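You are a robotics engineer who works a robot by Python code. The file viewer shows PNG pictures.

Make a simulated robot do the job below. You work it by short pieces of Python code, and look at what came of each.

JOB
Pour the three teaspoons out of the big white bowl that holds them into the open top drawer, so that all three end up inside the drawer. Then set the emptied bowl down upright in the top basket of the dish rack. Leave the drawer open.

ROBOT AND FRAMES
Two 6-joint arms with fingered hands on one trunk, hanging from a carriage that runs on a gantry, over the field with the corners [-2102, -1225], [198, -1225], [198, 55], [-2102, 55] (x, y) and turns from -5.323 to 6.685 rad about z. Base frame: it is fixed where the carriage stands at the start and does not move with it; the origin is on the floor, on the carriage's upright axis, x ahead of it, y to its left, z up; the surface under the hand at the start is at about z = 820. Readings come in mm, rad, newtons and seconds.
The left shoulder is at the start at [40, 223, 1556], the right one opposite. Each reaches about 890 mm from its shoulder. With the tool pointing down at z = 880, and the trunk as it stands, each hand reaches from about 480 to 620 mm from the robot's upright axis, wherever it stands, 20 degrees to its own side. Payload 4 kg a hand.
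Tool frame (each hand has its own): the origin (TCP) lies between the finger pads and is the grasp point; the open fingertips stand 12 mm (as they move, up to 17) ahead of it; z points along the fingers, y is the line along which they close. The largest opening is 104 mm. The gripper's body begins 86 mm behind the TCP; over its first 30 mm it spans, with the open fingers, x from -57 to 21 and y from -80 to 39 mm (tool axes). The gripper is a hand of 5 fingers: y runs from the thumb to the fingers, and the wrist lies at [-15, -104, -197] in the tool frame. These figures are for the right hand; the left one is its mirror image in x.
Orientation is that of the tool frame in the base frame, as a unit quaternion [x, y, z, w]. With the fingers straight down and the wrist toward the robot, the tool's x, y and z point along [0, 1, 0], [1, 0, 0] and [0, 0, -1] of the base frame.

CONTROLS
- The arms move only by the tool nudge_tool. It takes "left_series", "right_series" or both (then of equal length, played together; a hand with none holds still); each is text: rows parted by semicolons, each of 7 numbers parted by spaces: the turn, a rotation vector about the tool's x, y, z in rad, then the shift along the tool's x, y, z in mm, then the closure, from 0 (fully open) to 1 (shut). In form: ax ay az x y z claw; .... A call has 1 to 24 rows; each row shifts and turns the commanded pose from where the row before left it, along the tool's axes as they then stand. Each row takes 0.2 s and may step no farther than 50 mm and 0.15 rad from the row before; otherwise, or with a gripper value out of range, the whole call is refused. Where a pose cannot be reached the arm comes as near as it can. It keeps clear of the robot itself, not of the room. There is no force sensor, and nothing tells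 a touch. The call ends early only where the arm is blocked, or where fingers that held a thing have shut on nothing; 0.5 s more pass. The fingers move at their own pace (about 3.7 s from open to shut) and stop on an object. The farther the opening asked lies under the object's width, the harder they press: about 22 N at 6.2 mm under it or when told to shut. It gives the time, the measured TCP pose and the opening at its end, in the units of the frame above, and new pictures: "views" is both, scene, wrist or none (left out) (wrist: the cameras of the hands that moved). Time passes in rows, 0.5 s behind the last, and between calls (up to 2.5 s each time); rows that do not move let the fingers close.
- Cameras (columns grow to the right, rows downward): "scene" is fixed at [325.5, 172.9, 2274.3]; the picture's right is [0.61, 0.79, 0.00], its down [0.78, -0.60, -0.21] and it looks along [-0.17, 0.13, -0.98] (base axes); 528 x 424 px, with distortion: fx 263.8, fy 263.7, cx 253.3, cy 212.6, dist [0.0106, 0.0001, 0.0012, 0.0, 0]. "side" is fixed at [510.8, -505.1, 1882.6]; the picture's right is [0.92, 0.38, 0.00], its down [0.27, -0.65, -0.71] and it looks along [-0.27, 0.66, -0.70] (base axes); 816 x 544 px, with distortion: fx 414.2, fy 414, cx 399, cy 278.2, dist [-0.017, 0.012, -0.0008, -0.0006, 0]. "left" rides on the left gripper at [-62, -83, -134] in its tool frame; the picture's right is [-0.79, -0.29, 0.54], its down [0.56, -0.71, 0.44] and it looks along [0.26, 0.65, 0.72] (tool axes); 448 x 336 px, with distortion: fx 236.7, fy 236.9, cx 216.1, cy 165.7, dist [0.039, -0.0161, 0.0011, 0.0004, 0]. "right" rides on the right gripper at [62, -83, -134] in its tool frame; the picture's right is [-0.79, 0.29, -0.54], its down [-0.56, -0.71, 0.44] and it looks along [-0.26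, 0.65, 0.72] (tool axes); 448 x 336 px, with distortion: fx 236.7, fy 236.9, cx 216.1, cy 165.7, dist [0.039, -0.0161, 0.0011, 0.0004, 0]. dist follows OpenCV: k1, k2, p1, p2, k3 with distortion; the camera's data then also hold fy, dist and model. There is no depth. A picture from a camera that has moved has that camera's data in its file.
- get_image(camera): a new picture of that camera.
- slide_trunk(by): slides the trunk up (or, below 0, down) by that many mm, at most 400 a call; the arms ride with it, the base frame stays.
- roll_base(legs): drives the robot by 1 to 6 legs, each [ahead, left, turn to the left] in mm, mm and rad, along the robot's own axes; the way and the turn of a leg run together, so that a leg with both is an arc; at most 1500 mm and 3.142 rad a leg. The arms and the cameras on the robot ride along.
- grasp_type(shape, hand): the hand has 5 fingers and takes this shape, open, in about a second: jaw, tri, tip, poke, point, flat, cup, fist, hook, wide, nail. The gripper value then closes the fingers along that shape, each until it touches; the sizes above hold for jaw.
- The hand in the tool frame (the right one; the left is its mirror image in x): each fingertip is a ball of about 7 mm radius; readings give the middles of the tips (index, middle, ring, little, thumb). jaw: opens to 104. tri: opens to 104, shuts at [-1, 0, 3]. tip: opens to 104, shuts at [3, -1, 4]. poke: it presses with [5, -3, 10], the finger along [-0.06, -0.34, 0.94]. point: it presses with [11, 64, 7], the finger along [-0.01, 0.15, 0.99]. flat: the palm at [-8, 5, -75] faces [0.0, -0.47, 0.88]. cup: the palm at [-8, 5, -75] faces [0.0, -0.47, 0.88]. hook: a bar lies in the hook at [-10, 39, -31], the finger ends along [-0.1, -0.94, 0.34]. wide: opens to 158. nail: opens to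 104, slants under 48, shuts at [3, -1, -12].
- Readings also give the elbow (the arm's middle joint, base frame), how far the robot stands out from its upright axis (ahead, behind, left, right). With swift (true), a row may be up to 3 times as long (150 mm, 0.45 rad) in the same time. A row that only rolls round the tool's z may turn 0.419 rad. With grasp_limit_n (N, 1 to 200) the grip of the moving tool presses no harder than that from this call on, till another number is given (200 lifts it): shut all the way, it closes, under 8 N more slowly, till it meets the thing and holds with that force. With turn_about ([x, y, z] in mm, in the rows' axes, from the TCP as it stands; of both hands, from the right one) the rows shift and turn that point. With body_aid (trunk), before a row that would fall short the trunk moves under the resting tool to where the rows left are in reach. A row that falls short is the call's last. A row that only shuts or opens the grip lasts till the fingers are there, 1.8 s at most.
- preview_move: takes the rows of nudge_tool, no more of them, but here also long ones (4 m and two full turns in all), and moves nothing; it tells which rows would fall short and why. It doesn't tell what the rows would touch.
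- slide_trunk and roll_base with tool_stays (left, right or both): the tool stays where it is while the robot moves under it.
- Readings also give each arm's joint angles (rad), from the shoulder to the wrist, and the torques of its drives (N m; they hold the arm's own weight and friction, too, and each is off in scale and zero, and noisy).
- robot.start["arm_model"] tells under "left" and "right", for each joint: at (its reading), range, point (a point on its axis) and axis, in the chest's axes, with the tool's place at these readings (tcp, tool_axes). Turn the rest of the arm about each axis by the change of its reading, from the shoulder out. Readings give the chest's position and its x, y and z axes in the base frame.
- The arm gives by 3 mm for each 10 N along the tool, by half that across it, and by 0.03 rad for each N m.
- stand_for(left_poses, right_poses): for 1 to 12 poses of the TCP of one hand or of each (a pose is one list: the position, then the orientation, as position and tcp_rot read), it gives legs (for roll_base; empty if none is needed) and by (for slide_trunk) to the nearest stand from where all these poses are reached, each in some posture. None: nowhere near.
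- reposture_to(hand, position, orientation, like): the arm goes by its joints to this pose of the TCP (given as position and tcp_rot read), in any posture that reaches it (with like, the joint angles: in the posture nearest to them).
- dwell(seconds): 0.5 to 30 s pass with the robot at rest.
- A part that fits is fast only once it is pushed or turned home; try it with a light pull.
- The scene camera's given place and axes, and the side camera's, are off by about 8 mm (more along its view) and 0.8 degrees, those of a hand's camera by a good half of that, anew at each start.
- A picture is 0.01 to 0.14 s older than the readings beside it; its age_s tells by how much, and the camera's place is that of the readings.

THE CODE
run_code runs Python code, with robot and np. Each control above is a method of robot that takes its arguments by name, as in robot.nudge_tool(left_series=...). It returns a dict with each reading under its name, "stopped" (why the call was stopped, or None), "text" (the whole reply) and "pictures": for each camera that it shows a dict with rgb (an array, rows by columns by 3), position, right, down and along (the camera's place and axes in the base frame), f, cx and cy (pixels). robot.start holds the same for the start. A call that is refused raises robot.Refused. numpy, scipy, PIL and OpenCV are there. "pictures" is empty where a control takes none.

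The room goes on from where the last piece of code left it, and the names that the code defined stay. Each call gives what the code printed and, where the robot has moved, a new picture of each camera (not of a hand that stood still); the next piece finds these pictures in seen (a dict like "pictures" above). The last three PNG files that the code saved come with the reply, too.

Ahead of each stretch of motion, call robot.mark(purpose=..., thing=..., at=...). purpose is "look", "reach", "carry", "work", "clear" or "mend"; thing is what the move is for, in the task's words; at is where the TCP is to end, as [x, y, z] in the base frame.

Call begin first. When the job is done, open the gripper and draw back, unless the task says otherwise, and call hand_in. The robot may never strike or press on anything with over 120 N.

Request:
begin()

```text
The code runs in /workdir/runs/start0.
clock: 0.0
left_position: [245.1, 376.3, 980.7]
left_tcp_rot: [0.707, 0.707, 0.0, 0.0]
left_opening: 103.6
left_shape: jaw
left_fingertips: [[-11.2, 58.1, 3.6], [9.7, 58.6, 3.8], [31.8, 58.8, 0.0], [55.6, 55.0, -17.9], [-0.1, -58.6, 2.2]]
left_joint angles: [-0.744, 0.445, 0.0, 1.965, 0.147, -0.564, 0.314]
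left_joint torques: [-1.33, 5.05, -0.08, 6.64, -0.95, 0.87, 0.1]
left_elbow: [-146.5, 369.0, 1307.8]
right_position: [526.0, -347.8, 981.6]
right_tcp_rot: [0.708, 0.706, 0.0, 0.0]
right_opening: 103.9
right_shape: jaw
right_fingertips: [[11.2, 58.1, 3.3], [-10.1, 59.1, 3.8], [-31.5, 58.9, 0.2], [-55.3, 54.8, -18.4], [0.4, -58.7, 2.7]]
right_joint angles: [0.14, 0.178, 0.0, 1.381, 0.202, -0.876, -0.042]
right_joint torques: [10.87, 2.95, 0.2, 7.83, -1.12, 0.96, 0.1]
right_elbow: [117.0, -284.9, 1223.2]
trunk travel left (down, up): [-729.0, 71.0]
robot x, y, heading: [0.7, -1.6, 0.002]
stands out: [602.0, 221.0, 439.0, 410.0]
chest position: [-0.1, 0.7, 1556.6]
chest axes: [[1.0, 0.0, 0.0], [0.0, 1.0, 0.0], [0.0, 0.0, 1.0]]
at 0 s; pictures: scene, right, left, side
```

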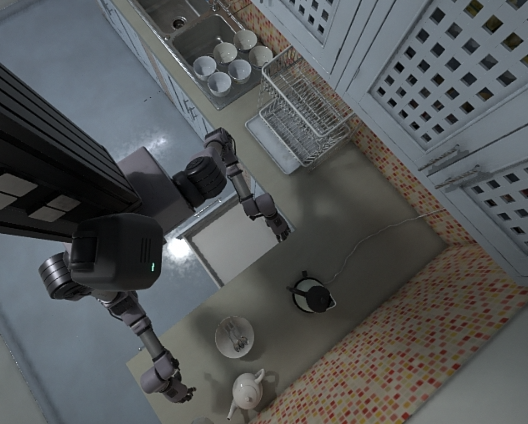

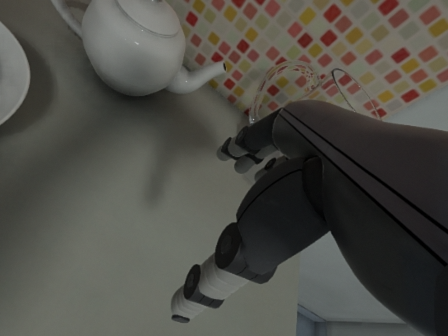

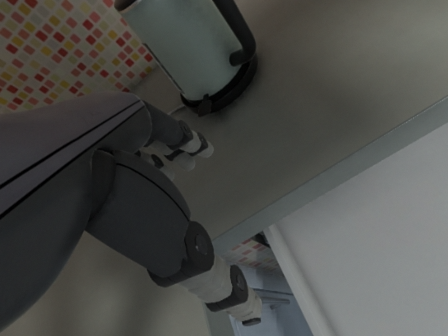

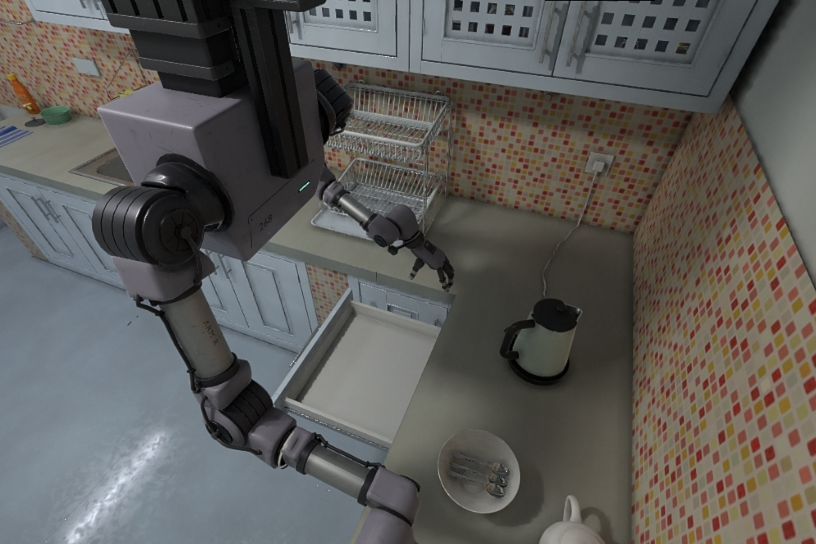

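```python
import cv2, json
from PIL import Image
st=robot.start
print(st.keys())
for k,v in st['pictures'].items():
    print(k,{a:b for a,b in v.items() if a!='rgb'})
print(json.dumps(st['arm_model']))
def up(img,box,s,name):
    x0,y0,x1,y1=box
    c=cv2.resize(img[y0:y1,x0:x1],None,fx=s,fy=s,interpolation=cv2.INTER_CUBIC)
    Image.fromarray(c).save(name)
P=st['pictures']
up(P['side']['rgb'],(400,380,620,544),5,'a.png')
up(P['side']['rgb'],(290,60,490,260),5,'b.png')
up(P['scene']['rgb'],(160,260,350,424),6,'c.png')
```

```text
dict_keys(['stopped', 'text', 'clock', 'left_position', 'left_tcp_rot', 'left_opening', 'left_shape', 'left_fingertips', 'left_joint angles', 'left_joint torques', 'left_elbow', 'right_position', 'right_tcp_rot', 'right_opening', 'right_shape', 'right_fingertips', 'right_joint angles', 'right_joint torques', 'right_elbow', 'trunk travel left (down, up)', 'robot x, y, heading', 'stands out', 'chest position', 'chest axes', 'pictures', 'arm_model'])
scene {'position': array([ 325.5,  172.9, 2274.3]), 'right': array([0.6088, 0.7933, 0.    ]), 'down': array([ 0.7755, -0.5951, -0.2108]), 'along': array([-0.1673,  0.1284, -0.9775]), 'f': 263.8, 'cx': 253.3, 'cy': 212.6, 'fy': 263.7, 'dist': array([0.0106, 0.0001, 0.0012, 0.    , 0.    ]), 'model': 'radial', 'age_s': 0.118}
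right {'position': array([ 442.6, -285.7, 1115.9]), 'right': array([ 0.2867, -0.7885,  0.544 ]), 'down': array([-0.7066, -0.5575, -0.4357]), 'along': array([ 0.6469, -0.2595, -0.7171]), 'f': 236.7, 'cx': 216.1, 'cy': 165.7, 'fy': 236.9, 'dist': array([ 0.039 , -0.0161,  0.0011,  0.0004,  0.    ]), 'model': 'radial', 'age_s': 0.096}
left {'position': array([ 161.3,  312.4, 1116.4]), 'right': array([-0.2882, -0.7888, -0.543 ]), 'down': array([-0.7052,  0.5584, -0.4369]), 'along': array([ 0.6477,  0.257 , -0.7172]), 'f': 236.7, 'cx': 216.1, 'cy': 165.7, 'fy': 236.9, 'dist': array([ 0.039 , -0.0161,  0.0011,  0.0004,  0.    ]), 'model': 'radial', 'age_s': 0.124}
side {'position': array([ 510.8, -505.1, 1882.6]), 'right': array([0.9248, 0.3805, 0.    ]), 'down': array([ 0.2661, -0.6469, -0.7146]), 'along': array([-0.2719,  0.6609, -0.6995]), 'f': 414.2, 'cx': 399.0, 'cy': 278.2, 'fy': 414.0, 'dist': array([-0.017 ,  0.012 , -0.0008, -0.0006,  0.    ]), 'model': 'radial', 'age_s': 0.109}
{"left": {"at": [-0.74299, 0.44506, 0.0, 1.96576, 0.14626, -0.56426, 0.31486], "range": [[-1.15192, 2.96706], [-0.40143, 2.56563], [0.0, 0.0], [0.03491, 2.51327], [-2.86234, 2.86234], [-2.00713, 2.00713], [-3.00197, 3.00197]], "point": [[40.0, 152.4, 0.0], [40.0, 223.0, 0.0], [-23.0, 267.4, -68.6], [-147.8, 371.1, -249.2], [-65.9, 366.8, -312.1], [141.6, 391.5, -377.9], [174.7, 391.5, -421.8]], "axis": [[0.0, -1.0, 0.0], [0.7364, 0.0, -0.6765], [0.0, 0.0, 0.0], [-0.2913, -0.9026, -0.317], [-0.9146, 0.1656, 0.3688], [-0.2473, -0.9509, -0.1863], [-0.6018, 0.0, 0.7986]], "slides": [false, false, false, false, false, false, false], "tcp": [246.1, 376.5, -575.1], "tool_axes": [[0.0, 1.0, 0.0], [1.0, 0.0, 0.0], [0.0, 0.0, -1.0]]}, "right": {"at": [0.13875, 0.17855, 0.0, 1.38038, 0.20246, -0.8765, -0.04224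], "range": [[-1.15192, 2.96706], [-0.40143, 2.56563], [0.0, 0.0], [0.03491, 2.51327], [-2.86234, 2.86234], [-2.00713, 2.00713], [-3.00197, 3.00197]], "point": [[40.0, -152.3, 0.0], [40.0, -223.0, 0.0], [54.1, -241.3, -100.6], [116.8, -284.1, -331.2], [213.9, -292.7, -365.8], [421.4, -362.3, -377.5], [454.5, -362.3, -421.5]], "axis": [[0.0, -1.0, 0.0], [-0.9904, 0.0, -0.1384], [0.0, 0.0, 0.0], [-0.0246, -0.9841, 0.176], [0.9983, -0.0336, -0.0486], [-0.0349, -0.9991, -0.0253], [0.602, -0.0008, -0.7985]], "slides": [false, false, false, false, false, false, false], "tcp": [525.9, -347.4, -574.8], "tool_axes": [[0.0012, 1.0, -0.0001], [1.0, -0.0012, 0.0002], [0.0002, -0.0001, -1.0]]}}
at 0 s; pictures: a.png, b.png, c.png
```

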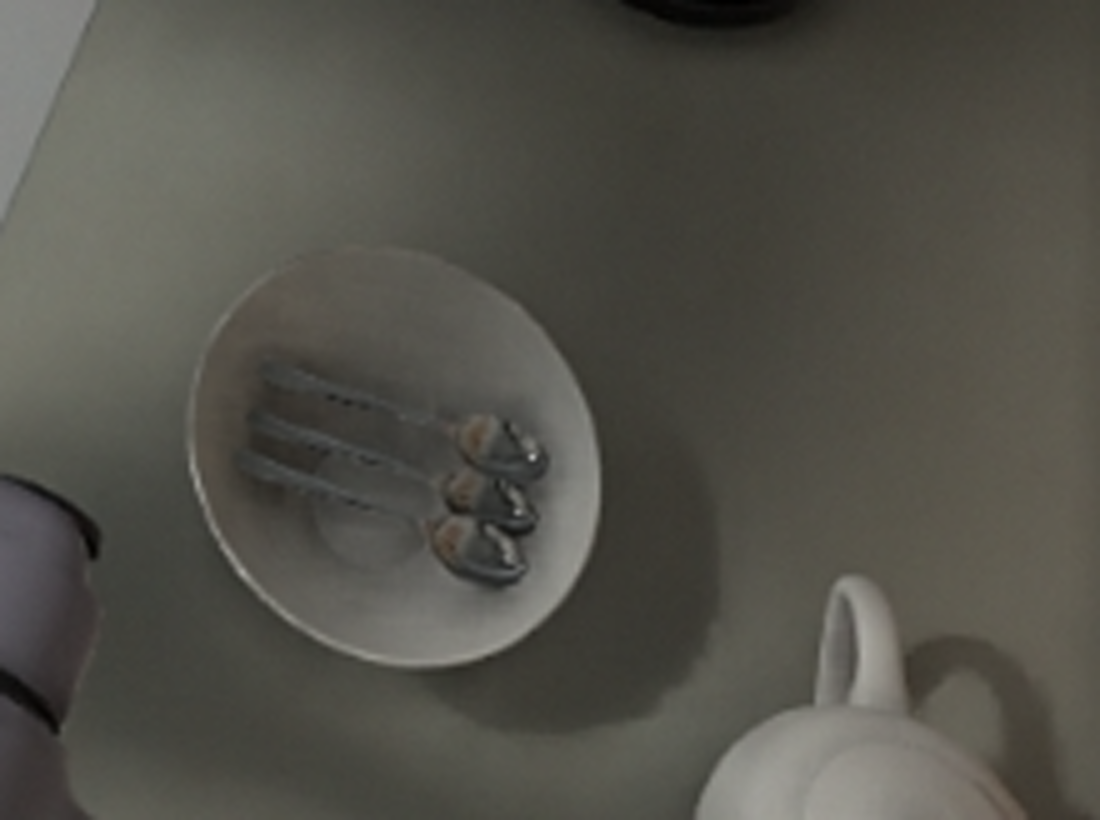

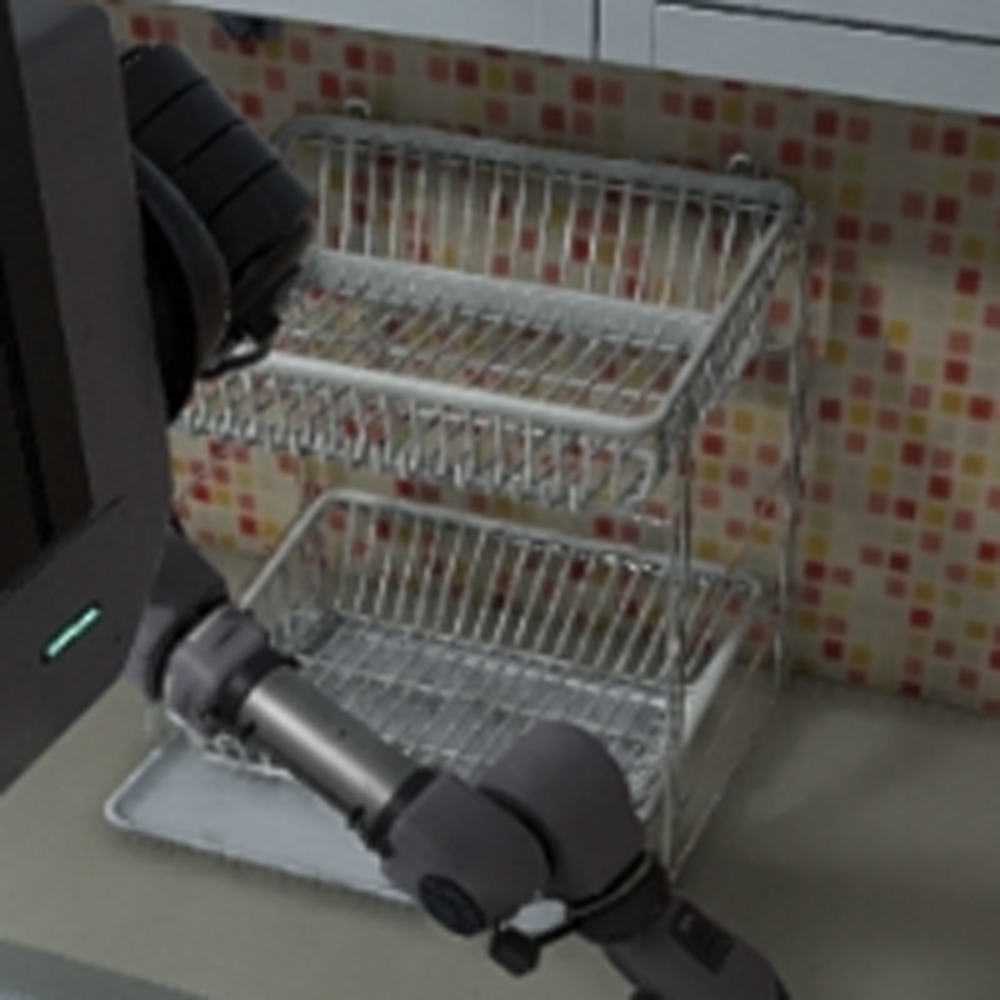

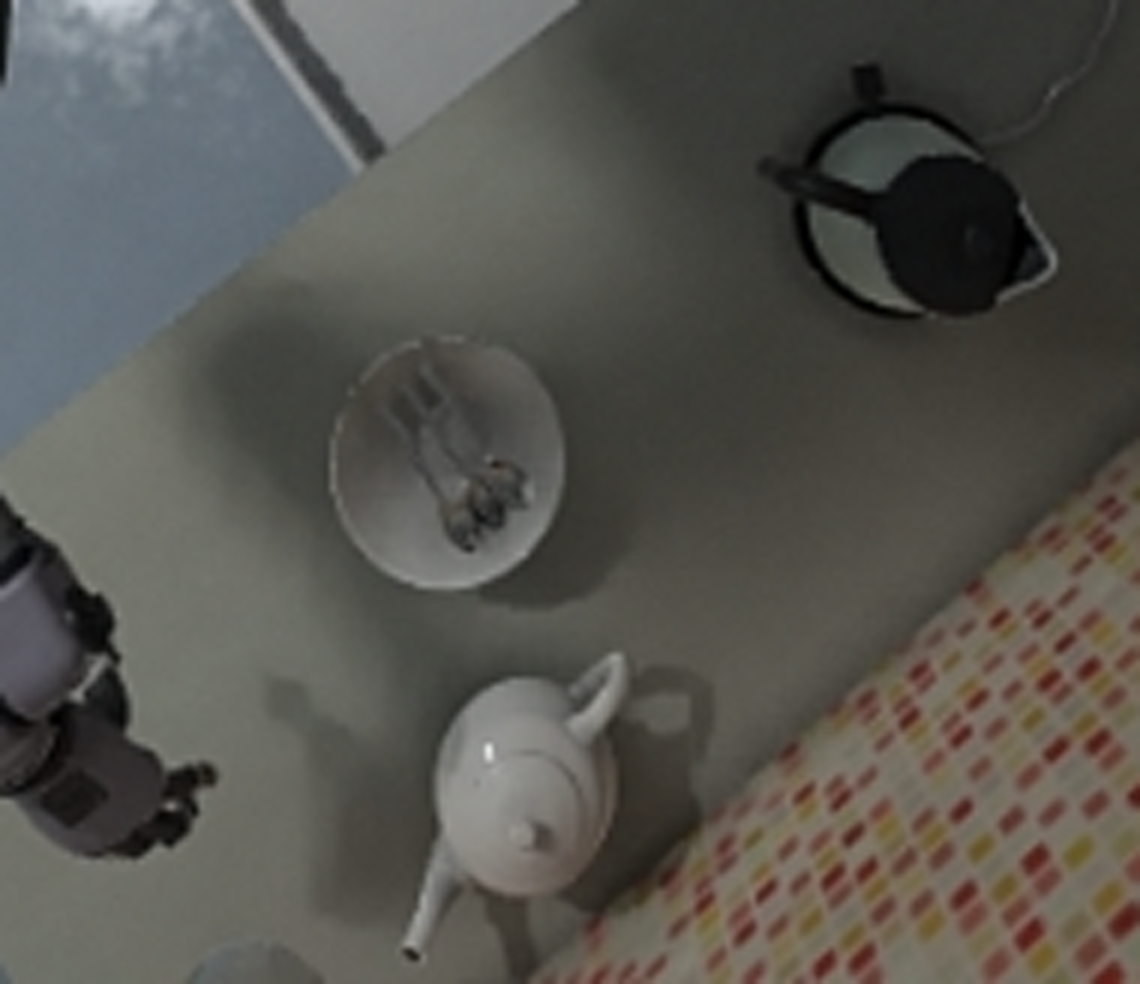

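```python
from scipy.spatial.transform import Rotation as Rot
from scipy.optimize import least_squares
np.set_printoptions(precision=3,suppress=True,linewidth=160)
def Kof(c): return np.array([[c['f'],0,c['cx']],[0,c['fy'],c['cy']],[0,0,1.]])
def Rof(c):
    M=np.array([c['right'],c['down'],c['along']]).T
    u,s,vt=np.linalg.svd(M); return u@vt
def ray(c,u,v):
    p=cv2.undistortPoints(np.array([[[u,v]]],float),Kof(c),np.array(c['dist'],float))[0,0]
    d=Rof(c)@np.array([p[0],p[1],1]); return np.array(c['position'],float),d/np.linalg.norm(d)
def onz(c,u,v,z):
    o,d=ray(c,u,v); return o+d*(z-o[2])/d[2]
def onax(c,u,v,ax,val):
    o,d=ray(c,u,v); return o+d*(val-o[ax])/d[ax]
def proj(c,X):
    X=np.atleast_2d(np.array(X,float)); Y=(X-c['position'])@Rof(c)
    p,_=cv2.projectPoints(Y,np.zeros(3),np.zeros(3),Kof(c),np.array(c['dist'],float)); return p[:,0]
def tri(*obs):
    A=np.zeros((3,3));b=np.zeros(3);rs=[]
    for c,u,v in obs:
        o,d=ray(c,u,v);M=np.eye(3)-np.outer(d,d);A+=M;b+=M@o;rs.append((o,M))
    X=np.linalg.solve(A,b); return X,[round(float(np.linalg.norm(M@(X-o))),1) for o,M in rs]
def avg(cam,n=6):
    ims=[robot.get_image(camera=cam)['pictures'][cam] for _ in range(n)]
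    c=dict(ims[-1]); c['rgb']=np.mean([i['rgb'].astype(float) for i in ims],0).astype(np.uint8); return c
def upg(img,box,s,name,step=10,gain=1.0):
    x0,y0,x1,y1=box
    c=cv2.resize(img[y0:y1,x0:x1],None,fx=s,fy=s,interpolation=cv2.INTER_CUBIC)
    c=np.clip(c.astype(float)*gain,0,255).astype(np.uint8)
    for x in range((x0//step+1)*step,x1,step):
        X=int((x-x0+.5)*s); cv2.line(c,(X,0),(X,8),(255,255,0),1)
        if x%(2*step)==0: cv2.putText(c,str(x),(X-14,22),0,0.45,(255,255,0),1)
    for y in range((y0//step+1)*step,y1,step):
        Y=int((y-y0+.5)*s); cv2.line(c,(0,Y),(8,Y),(255,255,0),1)
        if y%(2*step)==0: cv2.putText(c,str(y),(10,Y+5),0,0.45,(255,255,0),1)
    Image.fromarray(c).save(name)
S0=P['scene'];D0=P['side'];R0=P['right'];L0=P['left']
upg(S0['rgb'],(230,30,370,190),7,'a.png',gain=1.3)
upg(S0['rgb'],(160,160,320,310),7,'b.png',gain=1.3)
upg(D0['rgb'],(260,260,480,470),5,'c.png',gain=1.2)
```

```text
at 0 s; pictures: a.png, b.png, c.png
```

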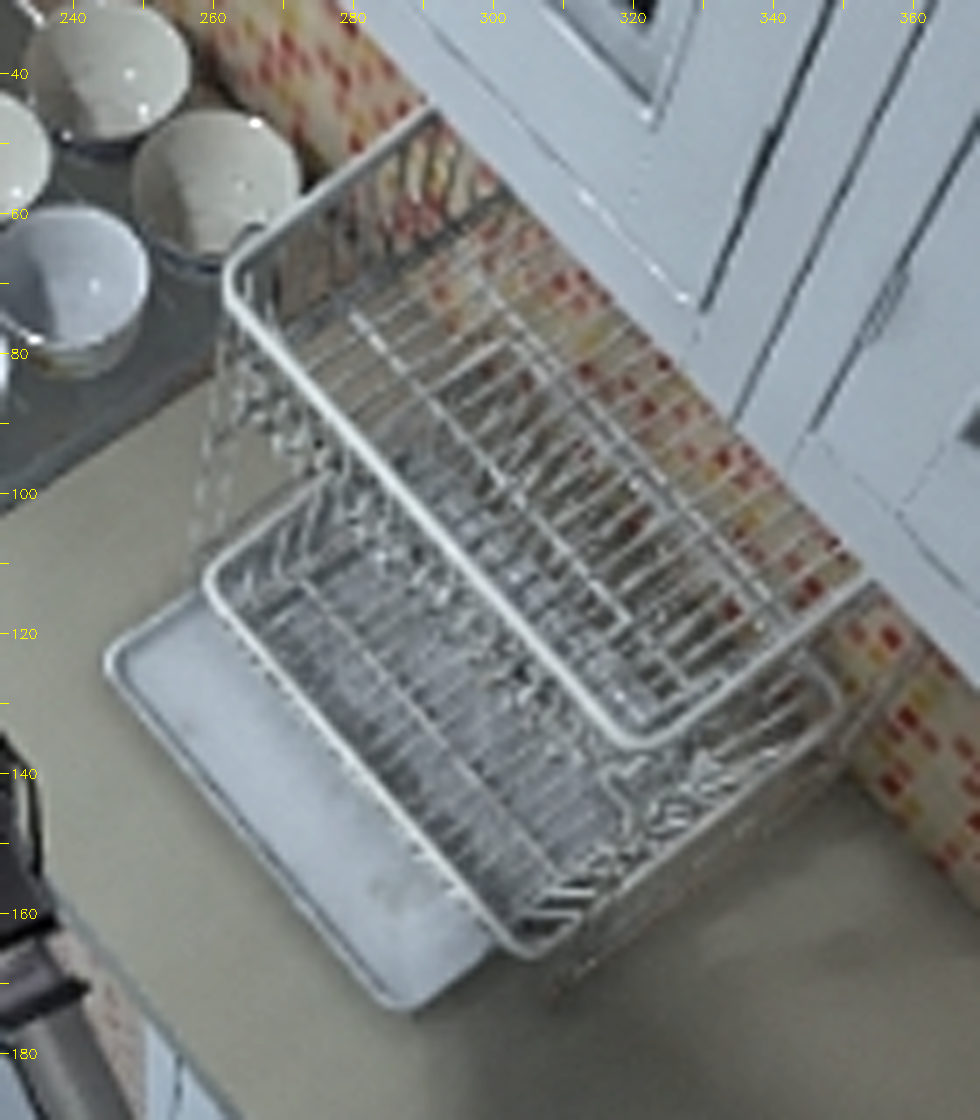

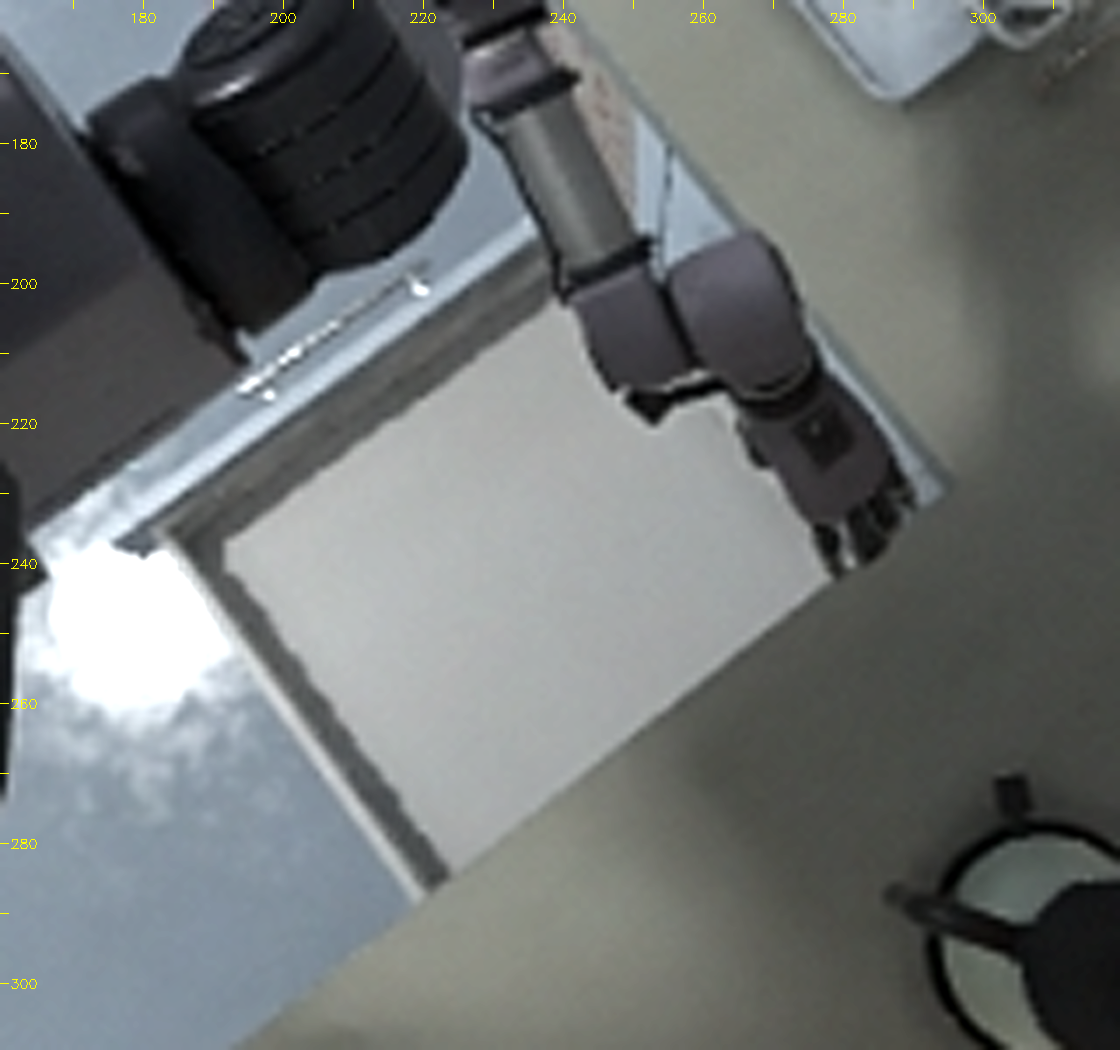

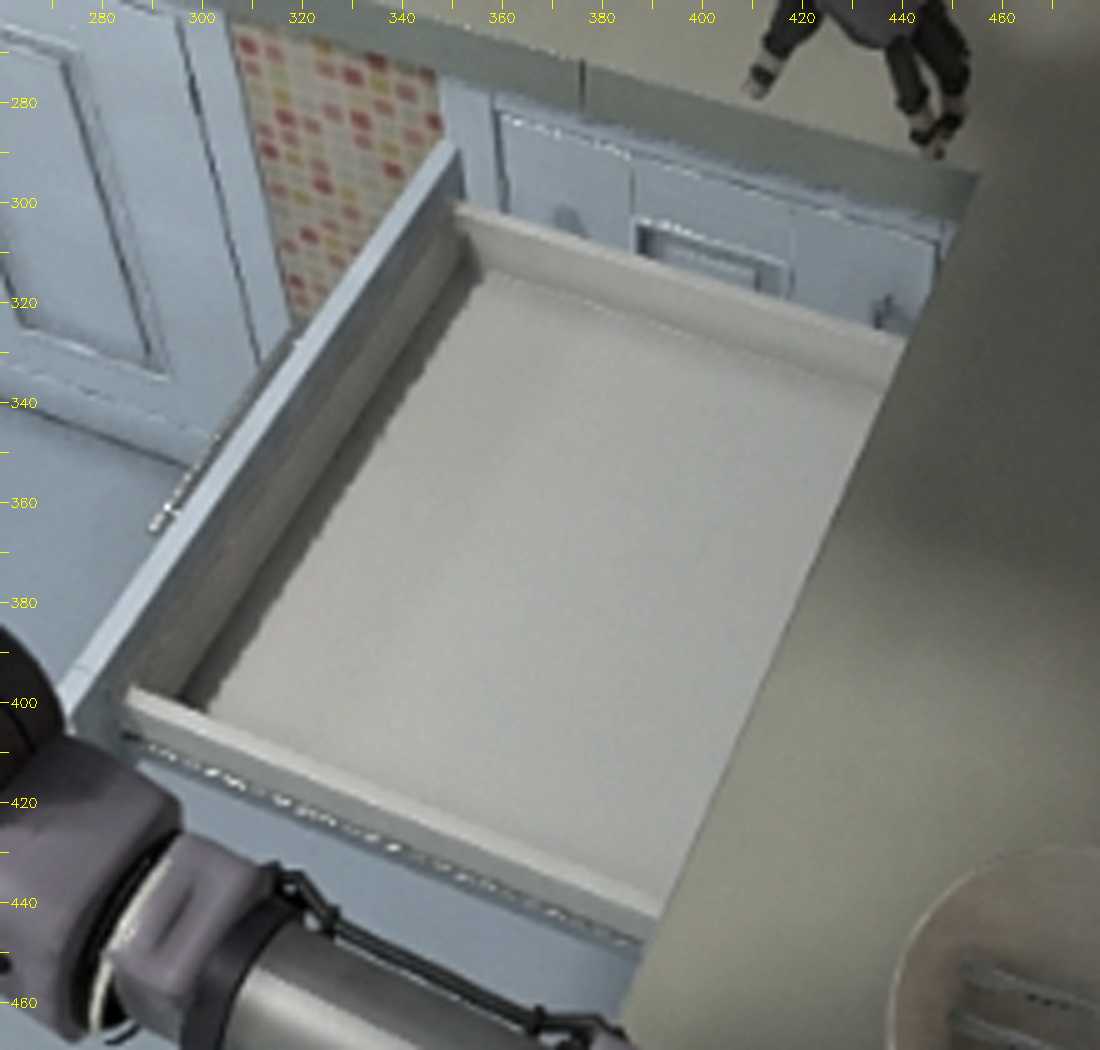

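```python
def px(x0,y0,s,X,Y): return (x0+X/s-.5,y0+Y/s-.5)
print('counter corner',tri((S0,*px(160,160,7,953,487)),(D0,*px(260,260,5,982,173))))
print('corner L', proj(L0,[[285,510,820]]), onz(L0,213,240,820))
print('drawer near top corner',tri((S0,*px(160,160,7,160,528)),(D0,*px(260,260,5,130,687))))
print('drawer floor near', onz(S0,*px(160,160,7,200,548),660))
print('rack front right',tri((S0,*px(230,30,7,635,742)),(D0,*px(290,60,5,645,428))))
print('lower rack back left',tri((S0,*px(230,30,7,505,342)),(D0,*px(290,60,5,330,495))))
print('tray front left',tri((S0,*px(230,30,7,106,660)),(D0,*px(290,60,5,108,815))))
print('teapot handle',tri((S0,*px(160,260,6,620,656)),(D0,*px(400,380,5,848,577))))
# bowl rim
rs=[(331,465),(350,392),(400,347),(450,336),(510,353),(551,400),(565,460),(550,525),(500,577),(445,589),(390,572),(347,525)]
rd=[(189,440),(205,350),(260,280),(360,246),(450,266),(530,320),(585,405),(601,480),(580,570),(520,635),(420,666),(330,645),(245,575),(203,500)]
rs=[px(160,260,6,*p) for p in rs]; rd=[px(400,380,5,*p) for p in rd]
def fitc(pts):
    pts=np.array(pts)
    f=lambda p:np.hypot(pts[:,0]-p[0],pts[:,1]-p[1])-p[2]
    r=least_squares(f,[*pts[:,:2].mean(0),90]); return r.x,np.std(r.fun)
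for z in (860,880,890,900,910,920):
    print(z,fitc([onz(S0,*p,z) for p in rs]),fitc([onz(D0,*p,z) for p in rd]))
upg(R0['rgb'],(0,0,120,150),7,'a.png',gain=1.6)
upg(L0['rgb'],(180,180,340,336),6,'b.png',gain=1.6)
upg(D0['rgb'],(240,0,816,200),2,'c.png',step=20,gain=1.2)
```

```text
counter corner (array([304.618, 495.311, 823.281]), [10.4, 10.4])
corner L [[194.873 271.859]] [312.351 467.044 820.   ]
drawer near top corner (array([-77.283, -32.996, 721.847]), [11.5, 11.5])
drawer floor near [-68.886 -28.291 660.   ]
rack front right (array([  55.63 ,  757.724, 1213.637]), [7.8, 7.8])
lower rack back left (array([-366.139, 1068.949,  922.86 ]), [7.3, 7.3])
tray front left (array([-378.961,  657.874,  830.448]), [9.6, 9.6])
teapot handle (array([728.503, -69.281, 894.23 ]), [12.5, 12.5])
860 (array([523.738, -98.502,  96.983]), np.float64(0.7085845765083496)) (array([538.605, -71.401,  98.039]), np.float64(0.6014793796043814))
880 (array([520.934, -94.664,  95.612]), np.float64(0.6985642897727439)) (array([538.061, -79.884,  96.122]), np.float64(0.5897156522504842))
890 (array([519.533, -92.745,  94.926]), np.float64(0.6935541464049229)) (array([537.789, -84.125,  95.163]), np.float64(0.583833788573546))
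900 (array([518.131, -90.826,  94.24 ]), np.float64(0.6885440030371264)) (array([537.517, -88.366,  94.204]), np.float64(0.5779519248965983))
910 (array([516.729, -88.907,  93.555]), np.float64(0.6835338596693289)) (array([537.246, -92.607,  93.246]), np.float64(0.5720700612196534))
920 (array([515.328, -86.988,  92.869]), np.float64(0.6785237163015275)) (array([536.974, -96.848,  92.287]), np.float64(0.5661881975427118))
at 0 s; pictures: a.png, b.png, c.png
```

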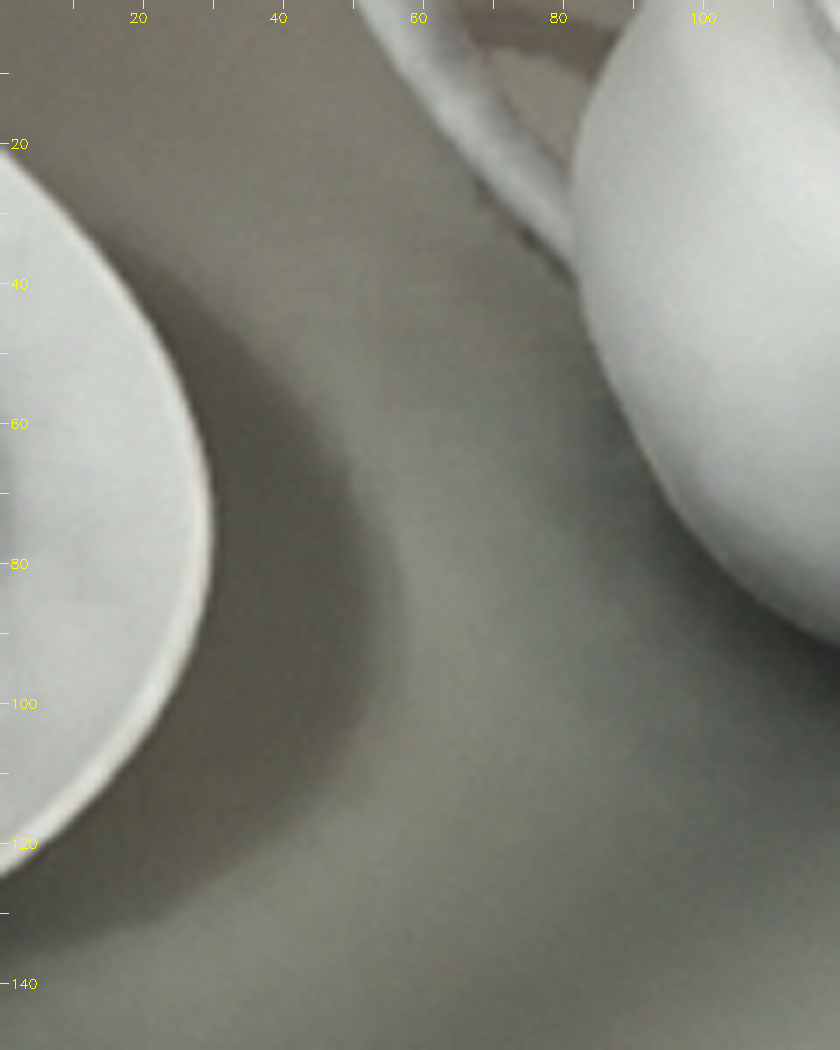

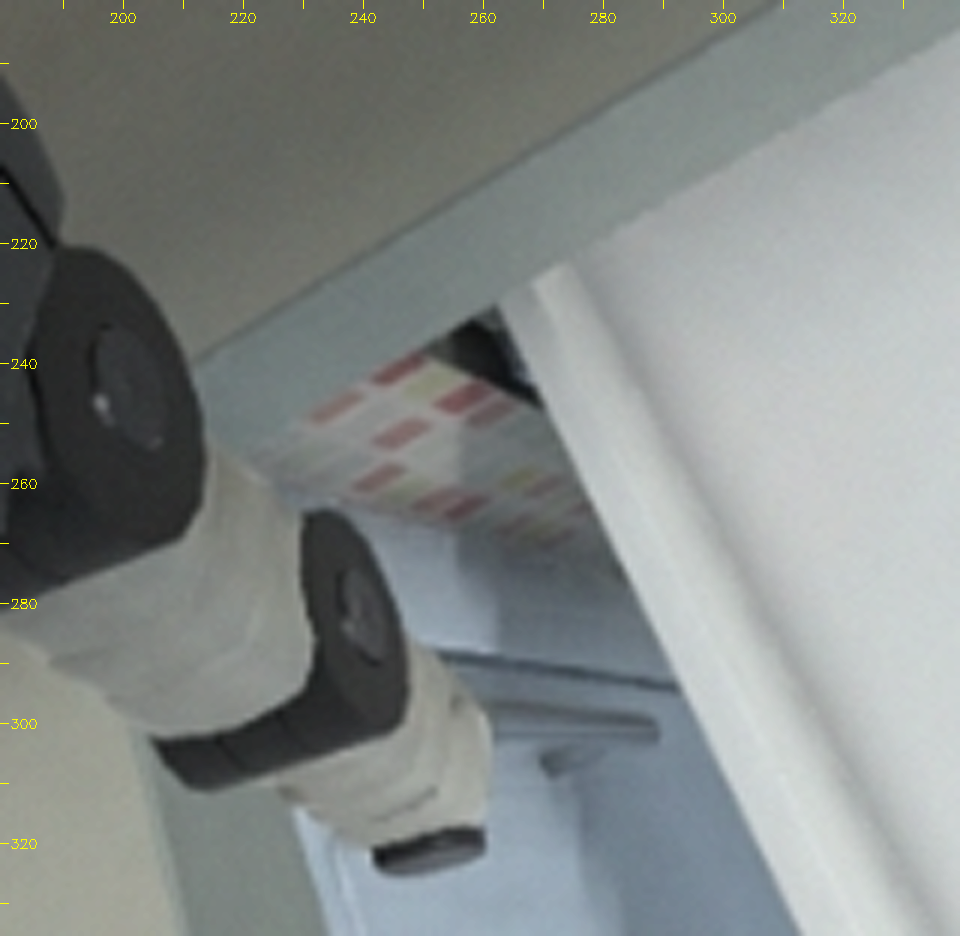

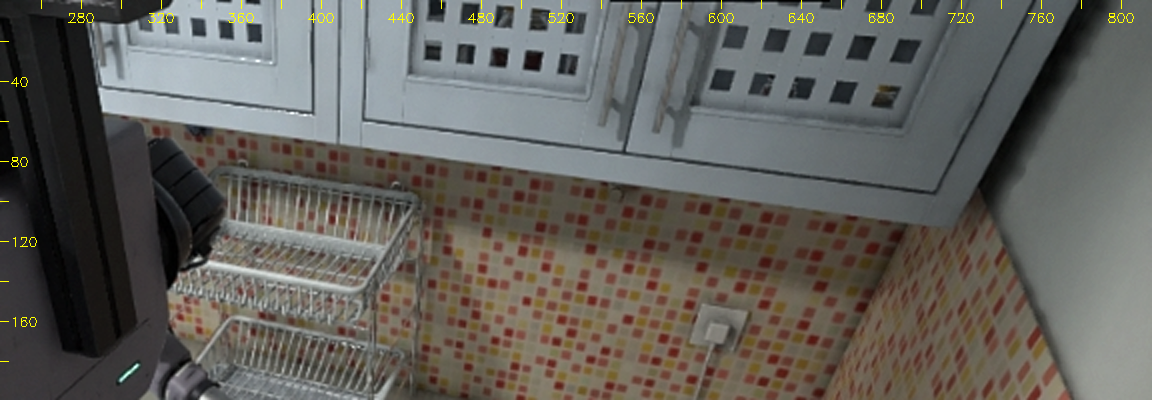

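```python
upg(S0['rgb'],(290,0,528,260),4,'a.png',gain=1.3)
upg(D0['rgb'],(300,0,480,140),6,'b.png',gain=1.3)
upg(D0['rgb'],(390,220,470,300),12,'c.png',gain=1.6)
for h in ('left','right'):
    Rr=Rot.from_quat(st[h+'_tcp_rot']); T=Rr.apply(st[h+'_fingertips'])+st[h+'_position']
    print(h,T,proj(S0,T),proj(D0,T),proj(P[h],T),sep='\n')
```

```text
left
[[303.2 365.1 977.1]
 [303.7 386.  976.9]
 [303.9 408.1 980.7]
 [300.1 431.9 998.6]
 [186.5 376.2 978.5]]
[[281.576 241.473]
 [284.945 238.972]
 [288.556 236.187]
 [292.338 232.151]
 [268.667 221.507]]
[[444.53  287.656]
 [446.762 283.268]
 [449.078 277.783]
 [450.686 268.452]
 [410.255 274.92 ]]
[[208.228 154.408]
 [189.921 167.516]
 [168.637 179.17 ]
 [134.606 189.294]
 [247.646 308.275]]
right
[[ 584.131 -336.764  978.3  ]
 [ 585.071 -358.067  977.8  ]
 [ 584.811 -379.466  981.4  ]
 [ 580.643 -403.255 1000.   ]
 [ 467.301 -347.234  978.9  ]]
[[196.68  390.917]
 [192.792 394.452]
 [188.483 398.223]
 [182.232 403.344]
 [179.654 368.996]]
[[473.746 594.122]
 [471.009 608.621]
 [467.748 623.135]
 [462.625 638.048]
 [409.787 570.453]]
[[223.068 152.21 ]
 [241.801 165.526]
 [262.403 177.3  ]
 [297.276 187.433]
 [181.266 306.938]]
at 0 s; pictures: a.png, b.png, c.png
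```

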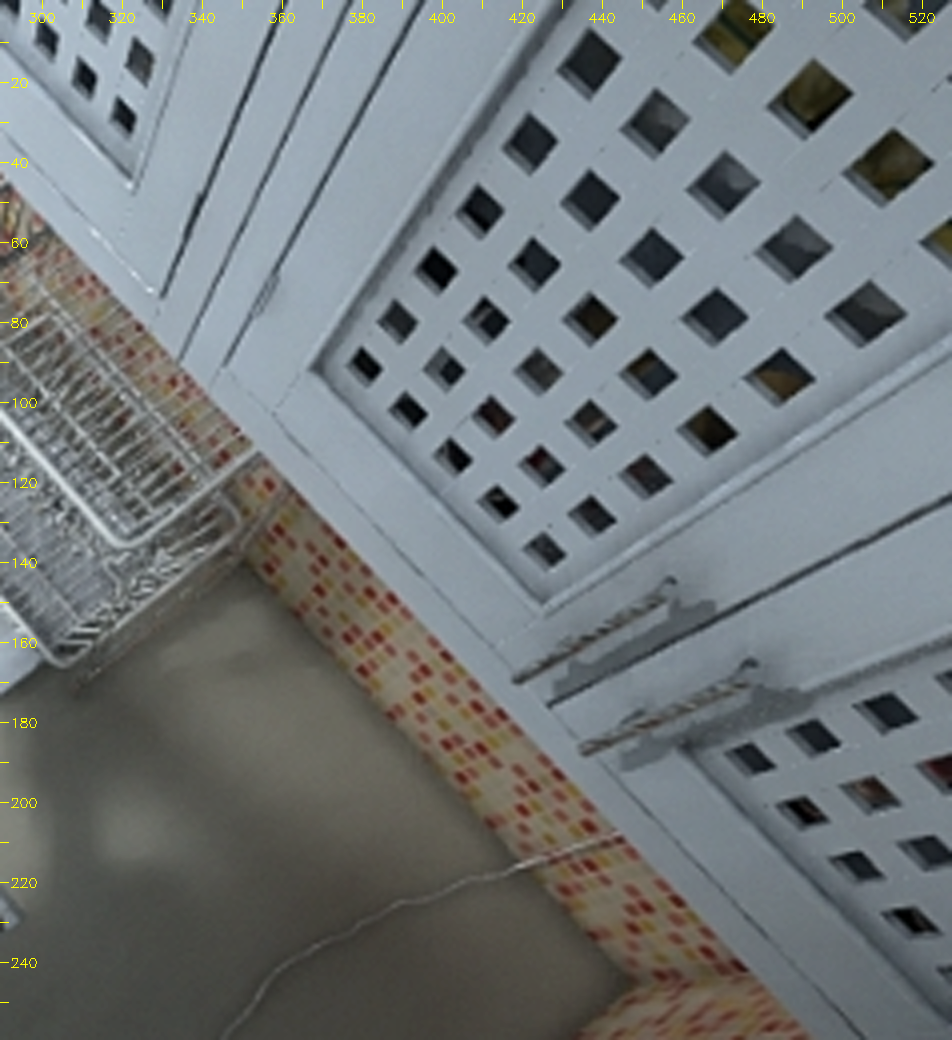

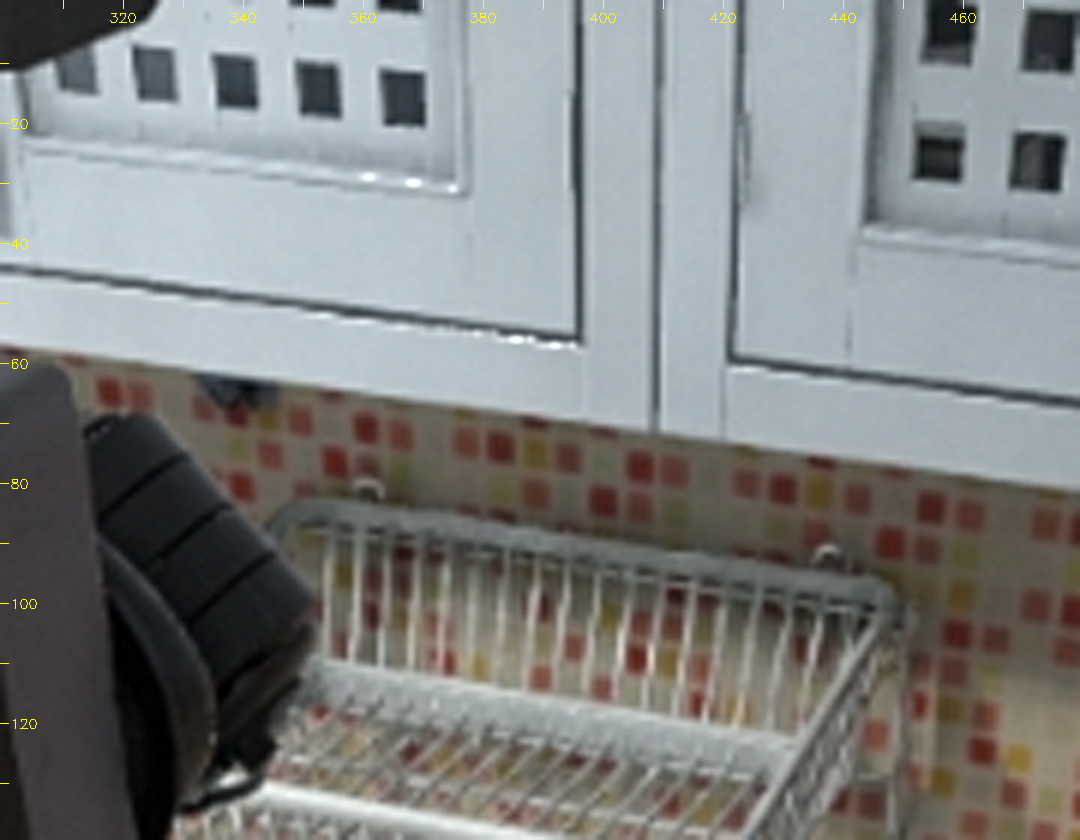

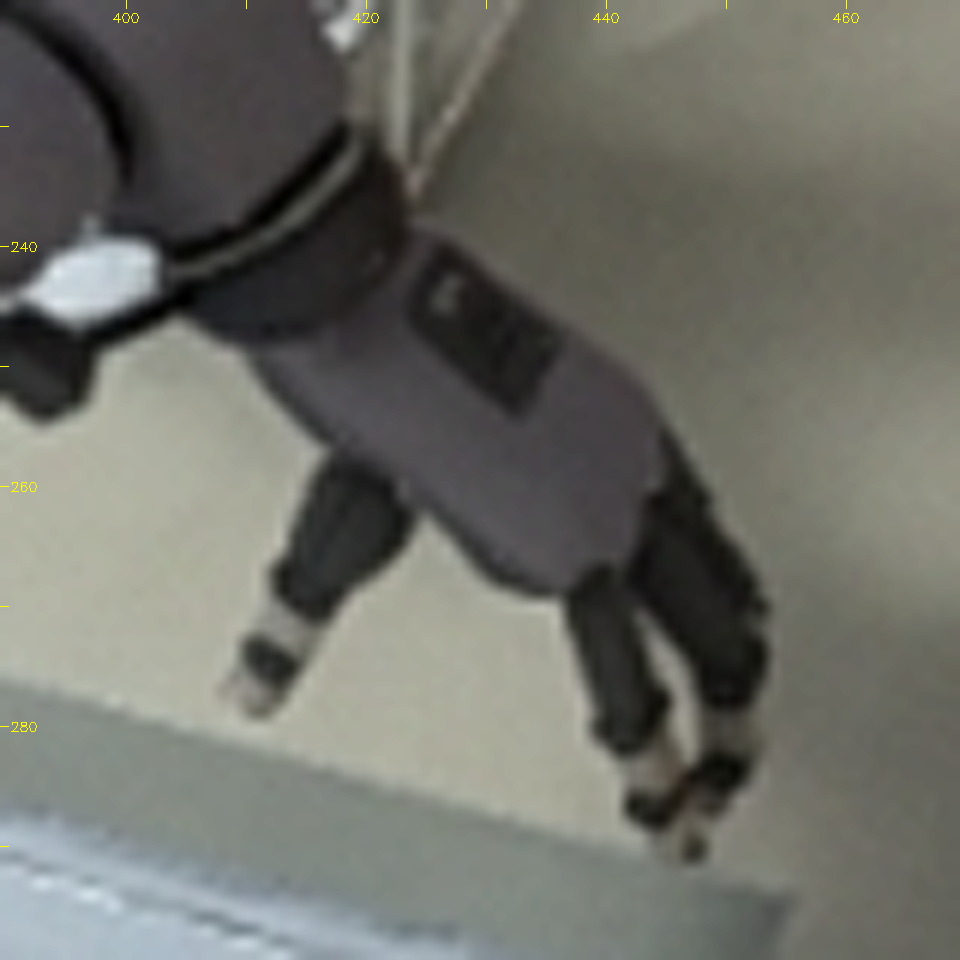

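```python
cams={'S':S0,'D':D0,'L':L0,'R':R0}
pts={
'corner':{'S':px(160,160,7,953,487),'D':px(260,260,5,982,173)},
'drw':{'S':px(160,160,7,160,528),'D':px(260,260,5,130,687)},
'rackFR':{'S':px(230,30,7,635,742),'D':px(290,60,5,648,425)},
'lowBL':{'S':px(230,30,7,505,342),'D':px(290,60,5,330,495)},
'tray':{'S':px(230,30,7,106,660),'D':px(290,60,5,110,820)},
'cabsplit':{'S':px(230,30,7,733,418),'D':px(300,0,6,655,432)},
'door1':{'S':px(230,30,7,703,310),'D':px(300,0,6,578,340)},
'door2':{'S':px(290,0,4,549,707),'D':px(240,0,2,625,152)},
'hole1':{'S':px(290,0,4,123,117),'D':px(300,0,6,403,97)},
'hole2':{'S':px(290,0,4,364,367),'D':px(300,0,6,938,154)},
'hole3':{'S':px(290,0,4,545,550),'D':px(240,0,2,567,63)},
'hole4':{'S':px(290,0,4,750,759),'D':px(240,0,2,722,79)},
'wallcorner':{'S':px(290,0,4,628,985),'D':(633,234)},
'spoon1':{'S':px(160,260,6,508,485),'D':px(400,380,5,503,446)},
'spoon3':{'S':px(160,260,6,461,525),'D':px(400,380,5,478,549)},
'spout':{'S':px(160,260,6,411,953),'R':(225,67)},
'ketsw':{'S':px(160,160,7,1012,790),'L':(203,108)},
}
fixed=[('D',[186.5,376.2,978.5],(410.6,277)),('D',[303.2,365.1,977.1],(445.5,289.2)),('S',[584.1,-336.8,978.3],px(160,260,6,206,773)),('S',[303.2,365.1,977.1],px(160,160,7,838,568))]
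rr=[px(0,0,7,*p) for p in [(2,152),(100,245),(165,335),(205,450),(213,530),(198,640),(150,735),(80,812),(2,876)]]
edgeL=[(213,239.0),px(180,180,6,500,168),px(180,180,6,770,2),(446,95)]
edgeS=[px(160,160,7,953,487),px(160,160,7,425,897),px(160,260,6,2,455)]
edgeD=[px(260,260,5,982,173),px(260,260,5,880,400),px(260,260,5,660,915)]
def adj(c,p):
    c=dict(c); M=Rot.from_rotvec(p[:3]).as_matrix()@Rof(c)
    c['right'],c['down'],c['along']=M.T; c['position']=np.array(c['position'])+p[3:6]; return c
names=list(pts)
X0=np.array([tri(*[(cams[k],*uv) for k,uv in pts[n].items()])[0] for n in names])
def unpack(x):
    cs={k:adj(cams[k],x[6*i:6*i+6]) for i,k in enumerate('SDLR')}
    return cs,x[24:28],x[28:30],x[30:].reshape(-1,3)
def res(x):
    cs,b,e,X=unpack(x);r=[]
    for i,k in enumerate('SDLR'):
        s=1 if k in 'SD' else .55
        r+=list(x[6*i:6*i+3]/(0.009*s))+list(x[6*i+3:6*i+6]/(6*s))
    for n,Xi in zip(names,X):
        for k,uv in pts[n].items(): r+=list((proj(cs[k],Xi)[0]-uv)/(0.6 if k in 'SD' else 2.5))
    for k,Xf,uv in fixed: r+=list((proj(cs[k],Xf)[0]-uv)/0.8)
    for k,ps in (('S',rs),('D',rd),('R',rr)):
        for p in ps:
            q=onz(cs[k],*p,b[2]); r.append((np.hypot(*(q[:2]-b[:2]))-b[3])/1.5)
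    for k,ps in (('S',edgeS),('D',edgeD),('L',edgeL)):
        for p in ps:
            q=onz(cs[k],*p,820); r.append((q[0]-e[0]-e[1]*q[1])/2.5)
    r.append(e[1]/0.005)
    r.append((X[0,2]-820)/3); r.append((X[names.index('wallcorner'),2]-820)/3)
    return np.array(r)
sol=least_squares(res,np.r_[np.zeros(24),528,-90,900,94,305,0,X0.ravel()],x_scale='jac',loss='soft_l1')
cs,b,e,X=unpack(sol.x)
print(sol.x[:24].reshape(4,6),b,e,np.std(sol.fun))
for n,Xi in zip(names,X): print(n,Xi,[ (proj(cs[k],Xi)[0]-uv).round(1) for k,uv in pts[n].items()])
cov=np.linalg.inv(sol.jac.T@sol.jac); print(np.sqrt(np.diag(cov))[24:30])
corr={'scene':sol.x[0:6],'side':sol.x[6:12]}
S,D=cs['S'],cs['D']
```

```text
[[ 0.007 -0.011  0.     0.384 -1.925  6.415]
 [-0.001  0.003  0.001  0.762  3.347  2.763]
 [ 0.001  0.002 -0.001 -3.439  0.039 -1.339]
 [ 0.001  0.001  0.001 -2.145  2.101 -0.242]] [534.738 -85.031 899.208  94.611] [310.089  -0.   ] 0.3747496050772338
corner [310.357 503.933 820.439] [array([ 0.1, -0.1]), array([-0. ,  0.1])]
drw [-69.205 -28.665 726.204] [array([0.1, 0.1]), array([-0.1, -0. ])]
rackFR [  61.005  763.482 1217.44 ] [array([0.4, 0.3]), array([-0.4, -0. ])]
lowBL [-363.306 1076.623  922.985] [array([-0.4, -0.2]), array([0.3, 0. ])]
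tray [-375.574  665.582  824.606] [array([0.1, 0.1]), array([-0.1, -0. ])]
cabsplit [   6.017  800.141 1437.194] [array([0.2, 0.1]), array([-0.2, -0. ])]
door1 [ -35.217  797.317 1478.232] [array([-0.2, -0.1]), array([0.2, 0. ])]
door2 [ 440.395  796.353 1480.109] [array([0., 0.]), array([-0., -0.])]
hole1 [-131.928  800.768 1579.956] [array([-0., -0.]), array([0., 0.])]
hole2 [ 148.587  801.922 1578.109] [array([-0.1, -0. ]), array([0.1, 0. ])]
hole3 [ 338.514  801.297 1580.557] [array([-0.1, -0.1]), array([0.1, 0. ])]
hole4 [ 537.527  801.838 1579.977] [array([0.1, 0.1]), array([-0.1,  0. ])]
wallcorner [ 889.16  1108.449  820.28 ] [array([0.2, 0.1]), array([-0.2,  0.1])]
spoon1 [583.516 -60.531 882.647] [array([0.2, 0.2]), array([-0.1, -0. ])]
spoon3 [ 583.509 -109.408  880.599] [array([0.1, 0.1]), array([-0., -0.])]
spout [ 785.396 -303.652  927.804] [array([-0.,  0.]), array([-0.2, -0.1])]
ketsw [514.409 382.625 866.026] [array([-0.,  0.]), array([-0.,  0.])]
[1.972 1.951 3.782 0.573 2.097 0.003]
at 0 s; pictures: none, as the robot has not moved
```

```python
Da=adj(avg('side',8),corr['side']); Sa=adj(avg('scene',8),corr['scene'])
upg(Da['rgb'],(320,75,460,175),9,'a.png',gain=1.4)
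upg(Sa['rgb'],(250,35,370,155),9,'b.png',gain=1.4)
upg(Da['rgb'],(430,420,530,520),10,'c.png',gain=2.0)
```

```text
at 0 s; pictures: a.png, b.png, c.png
```

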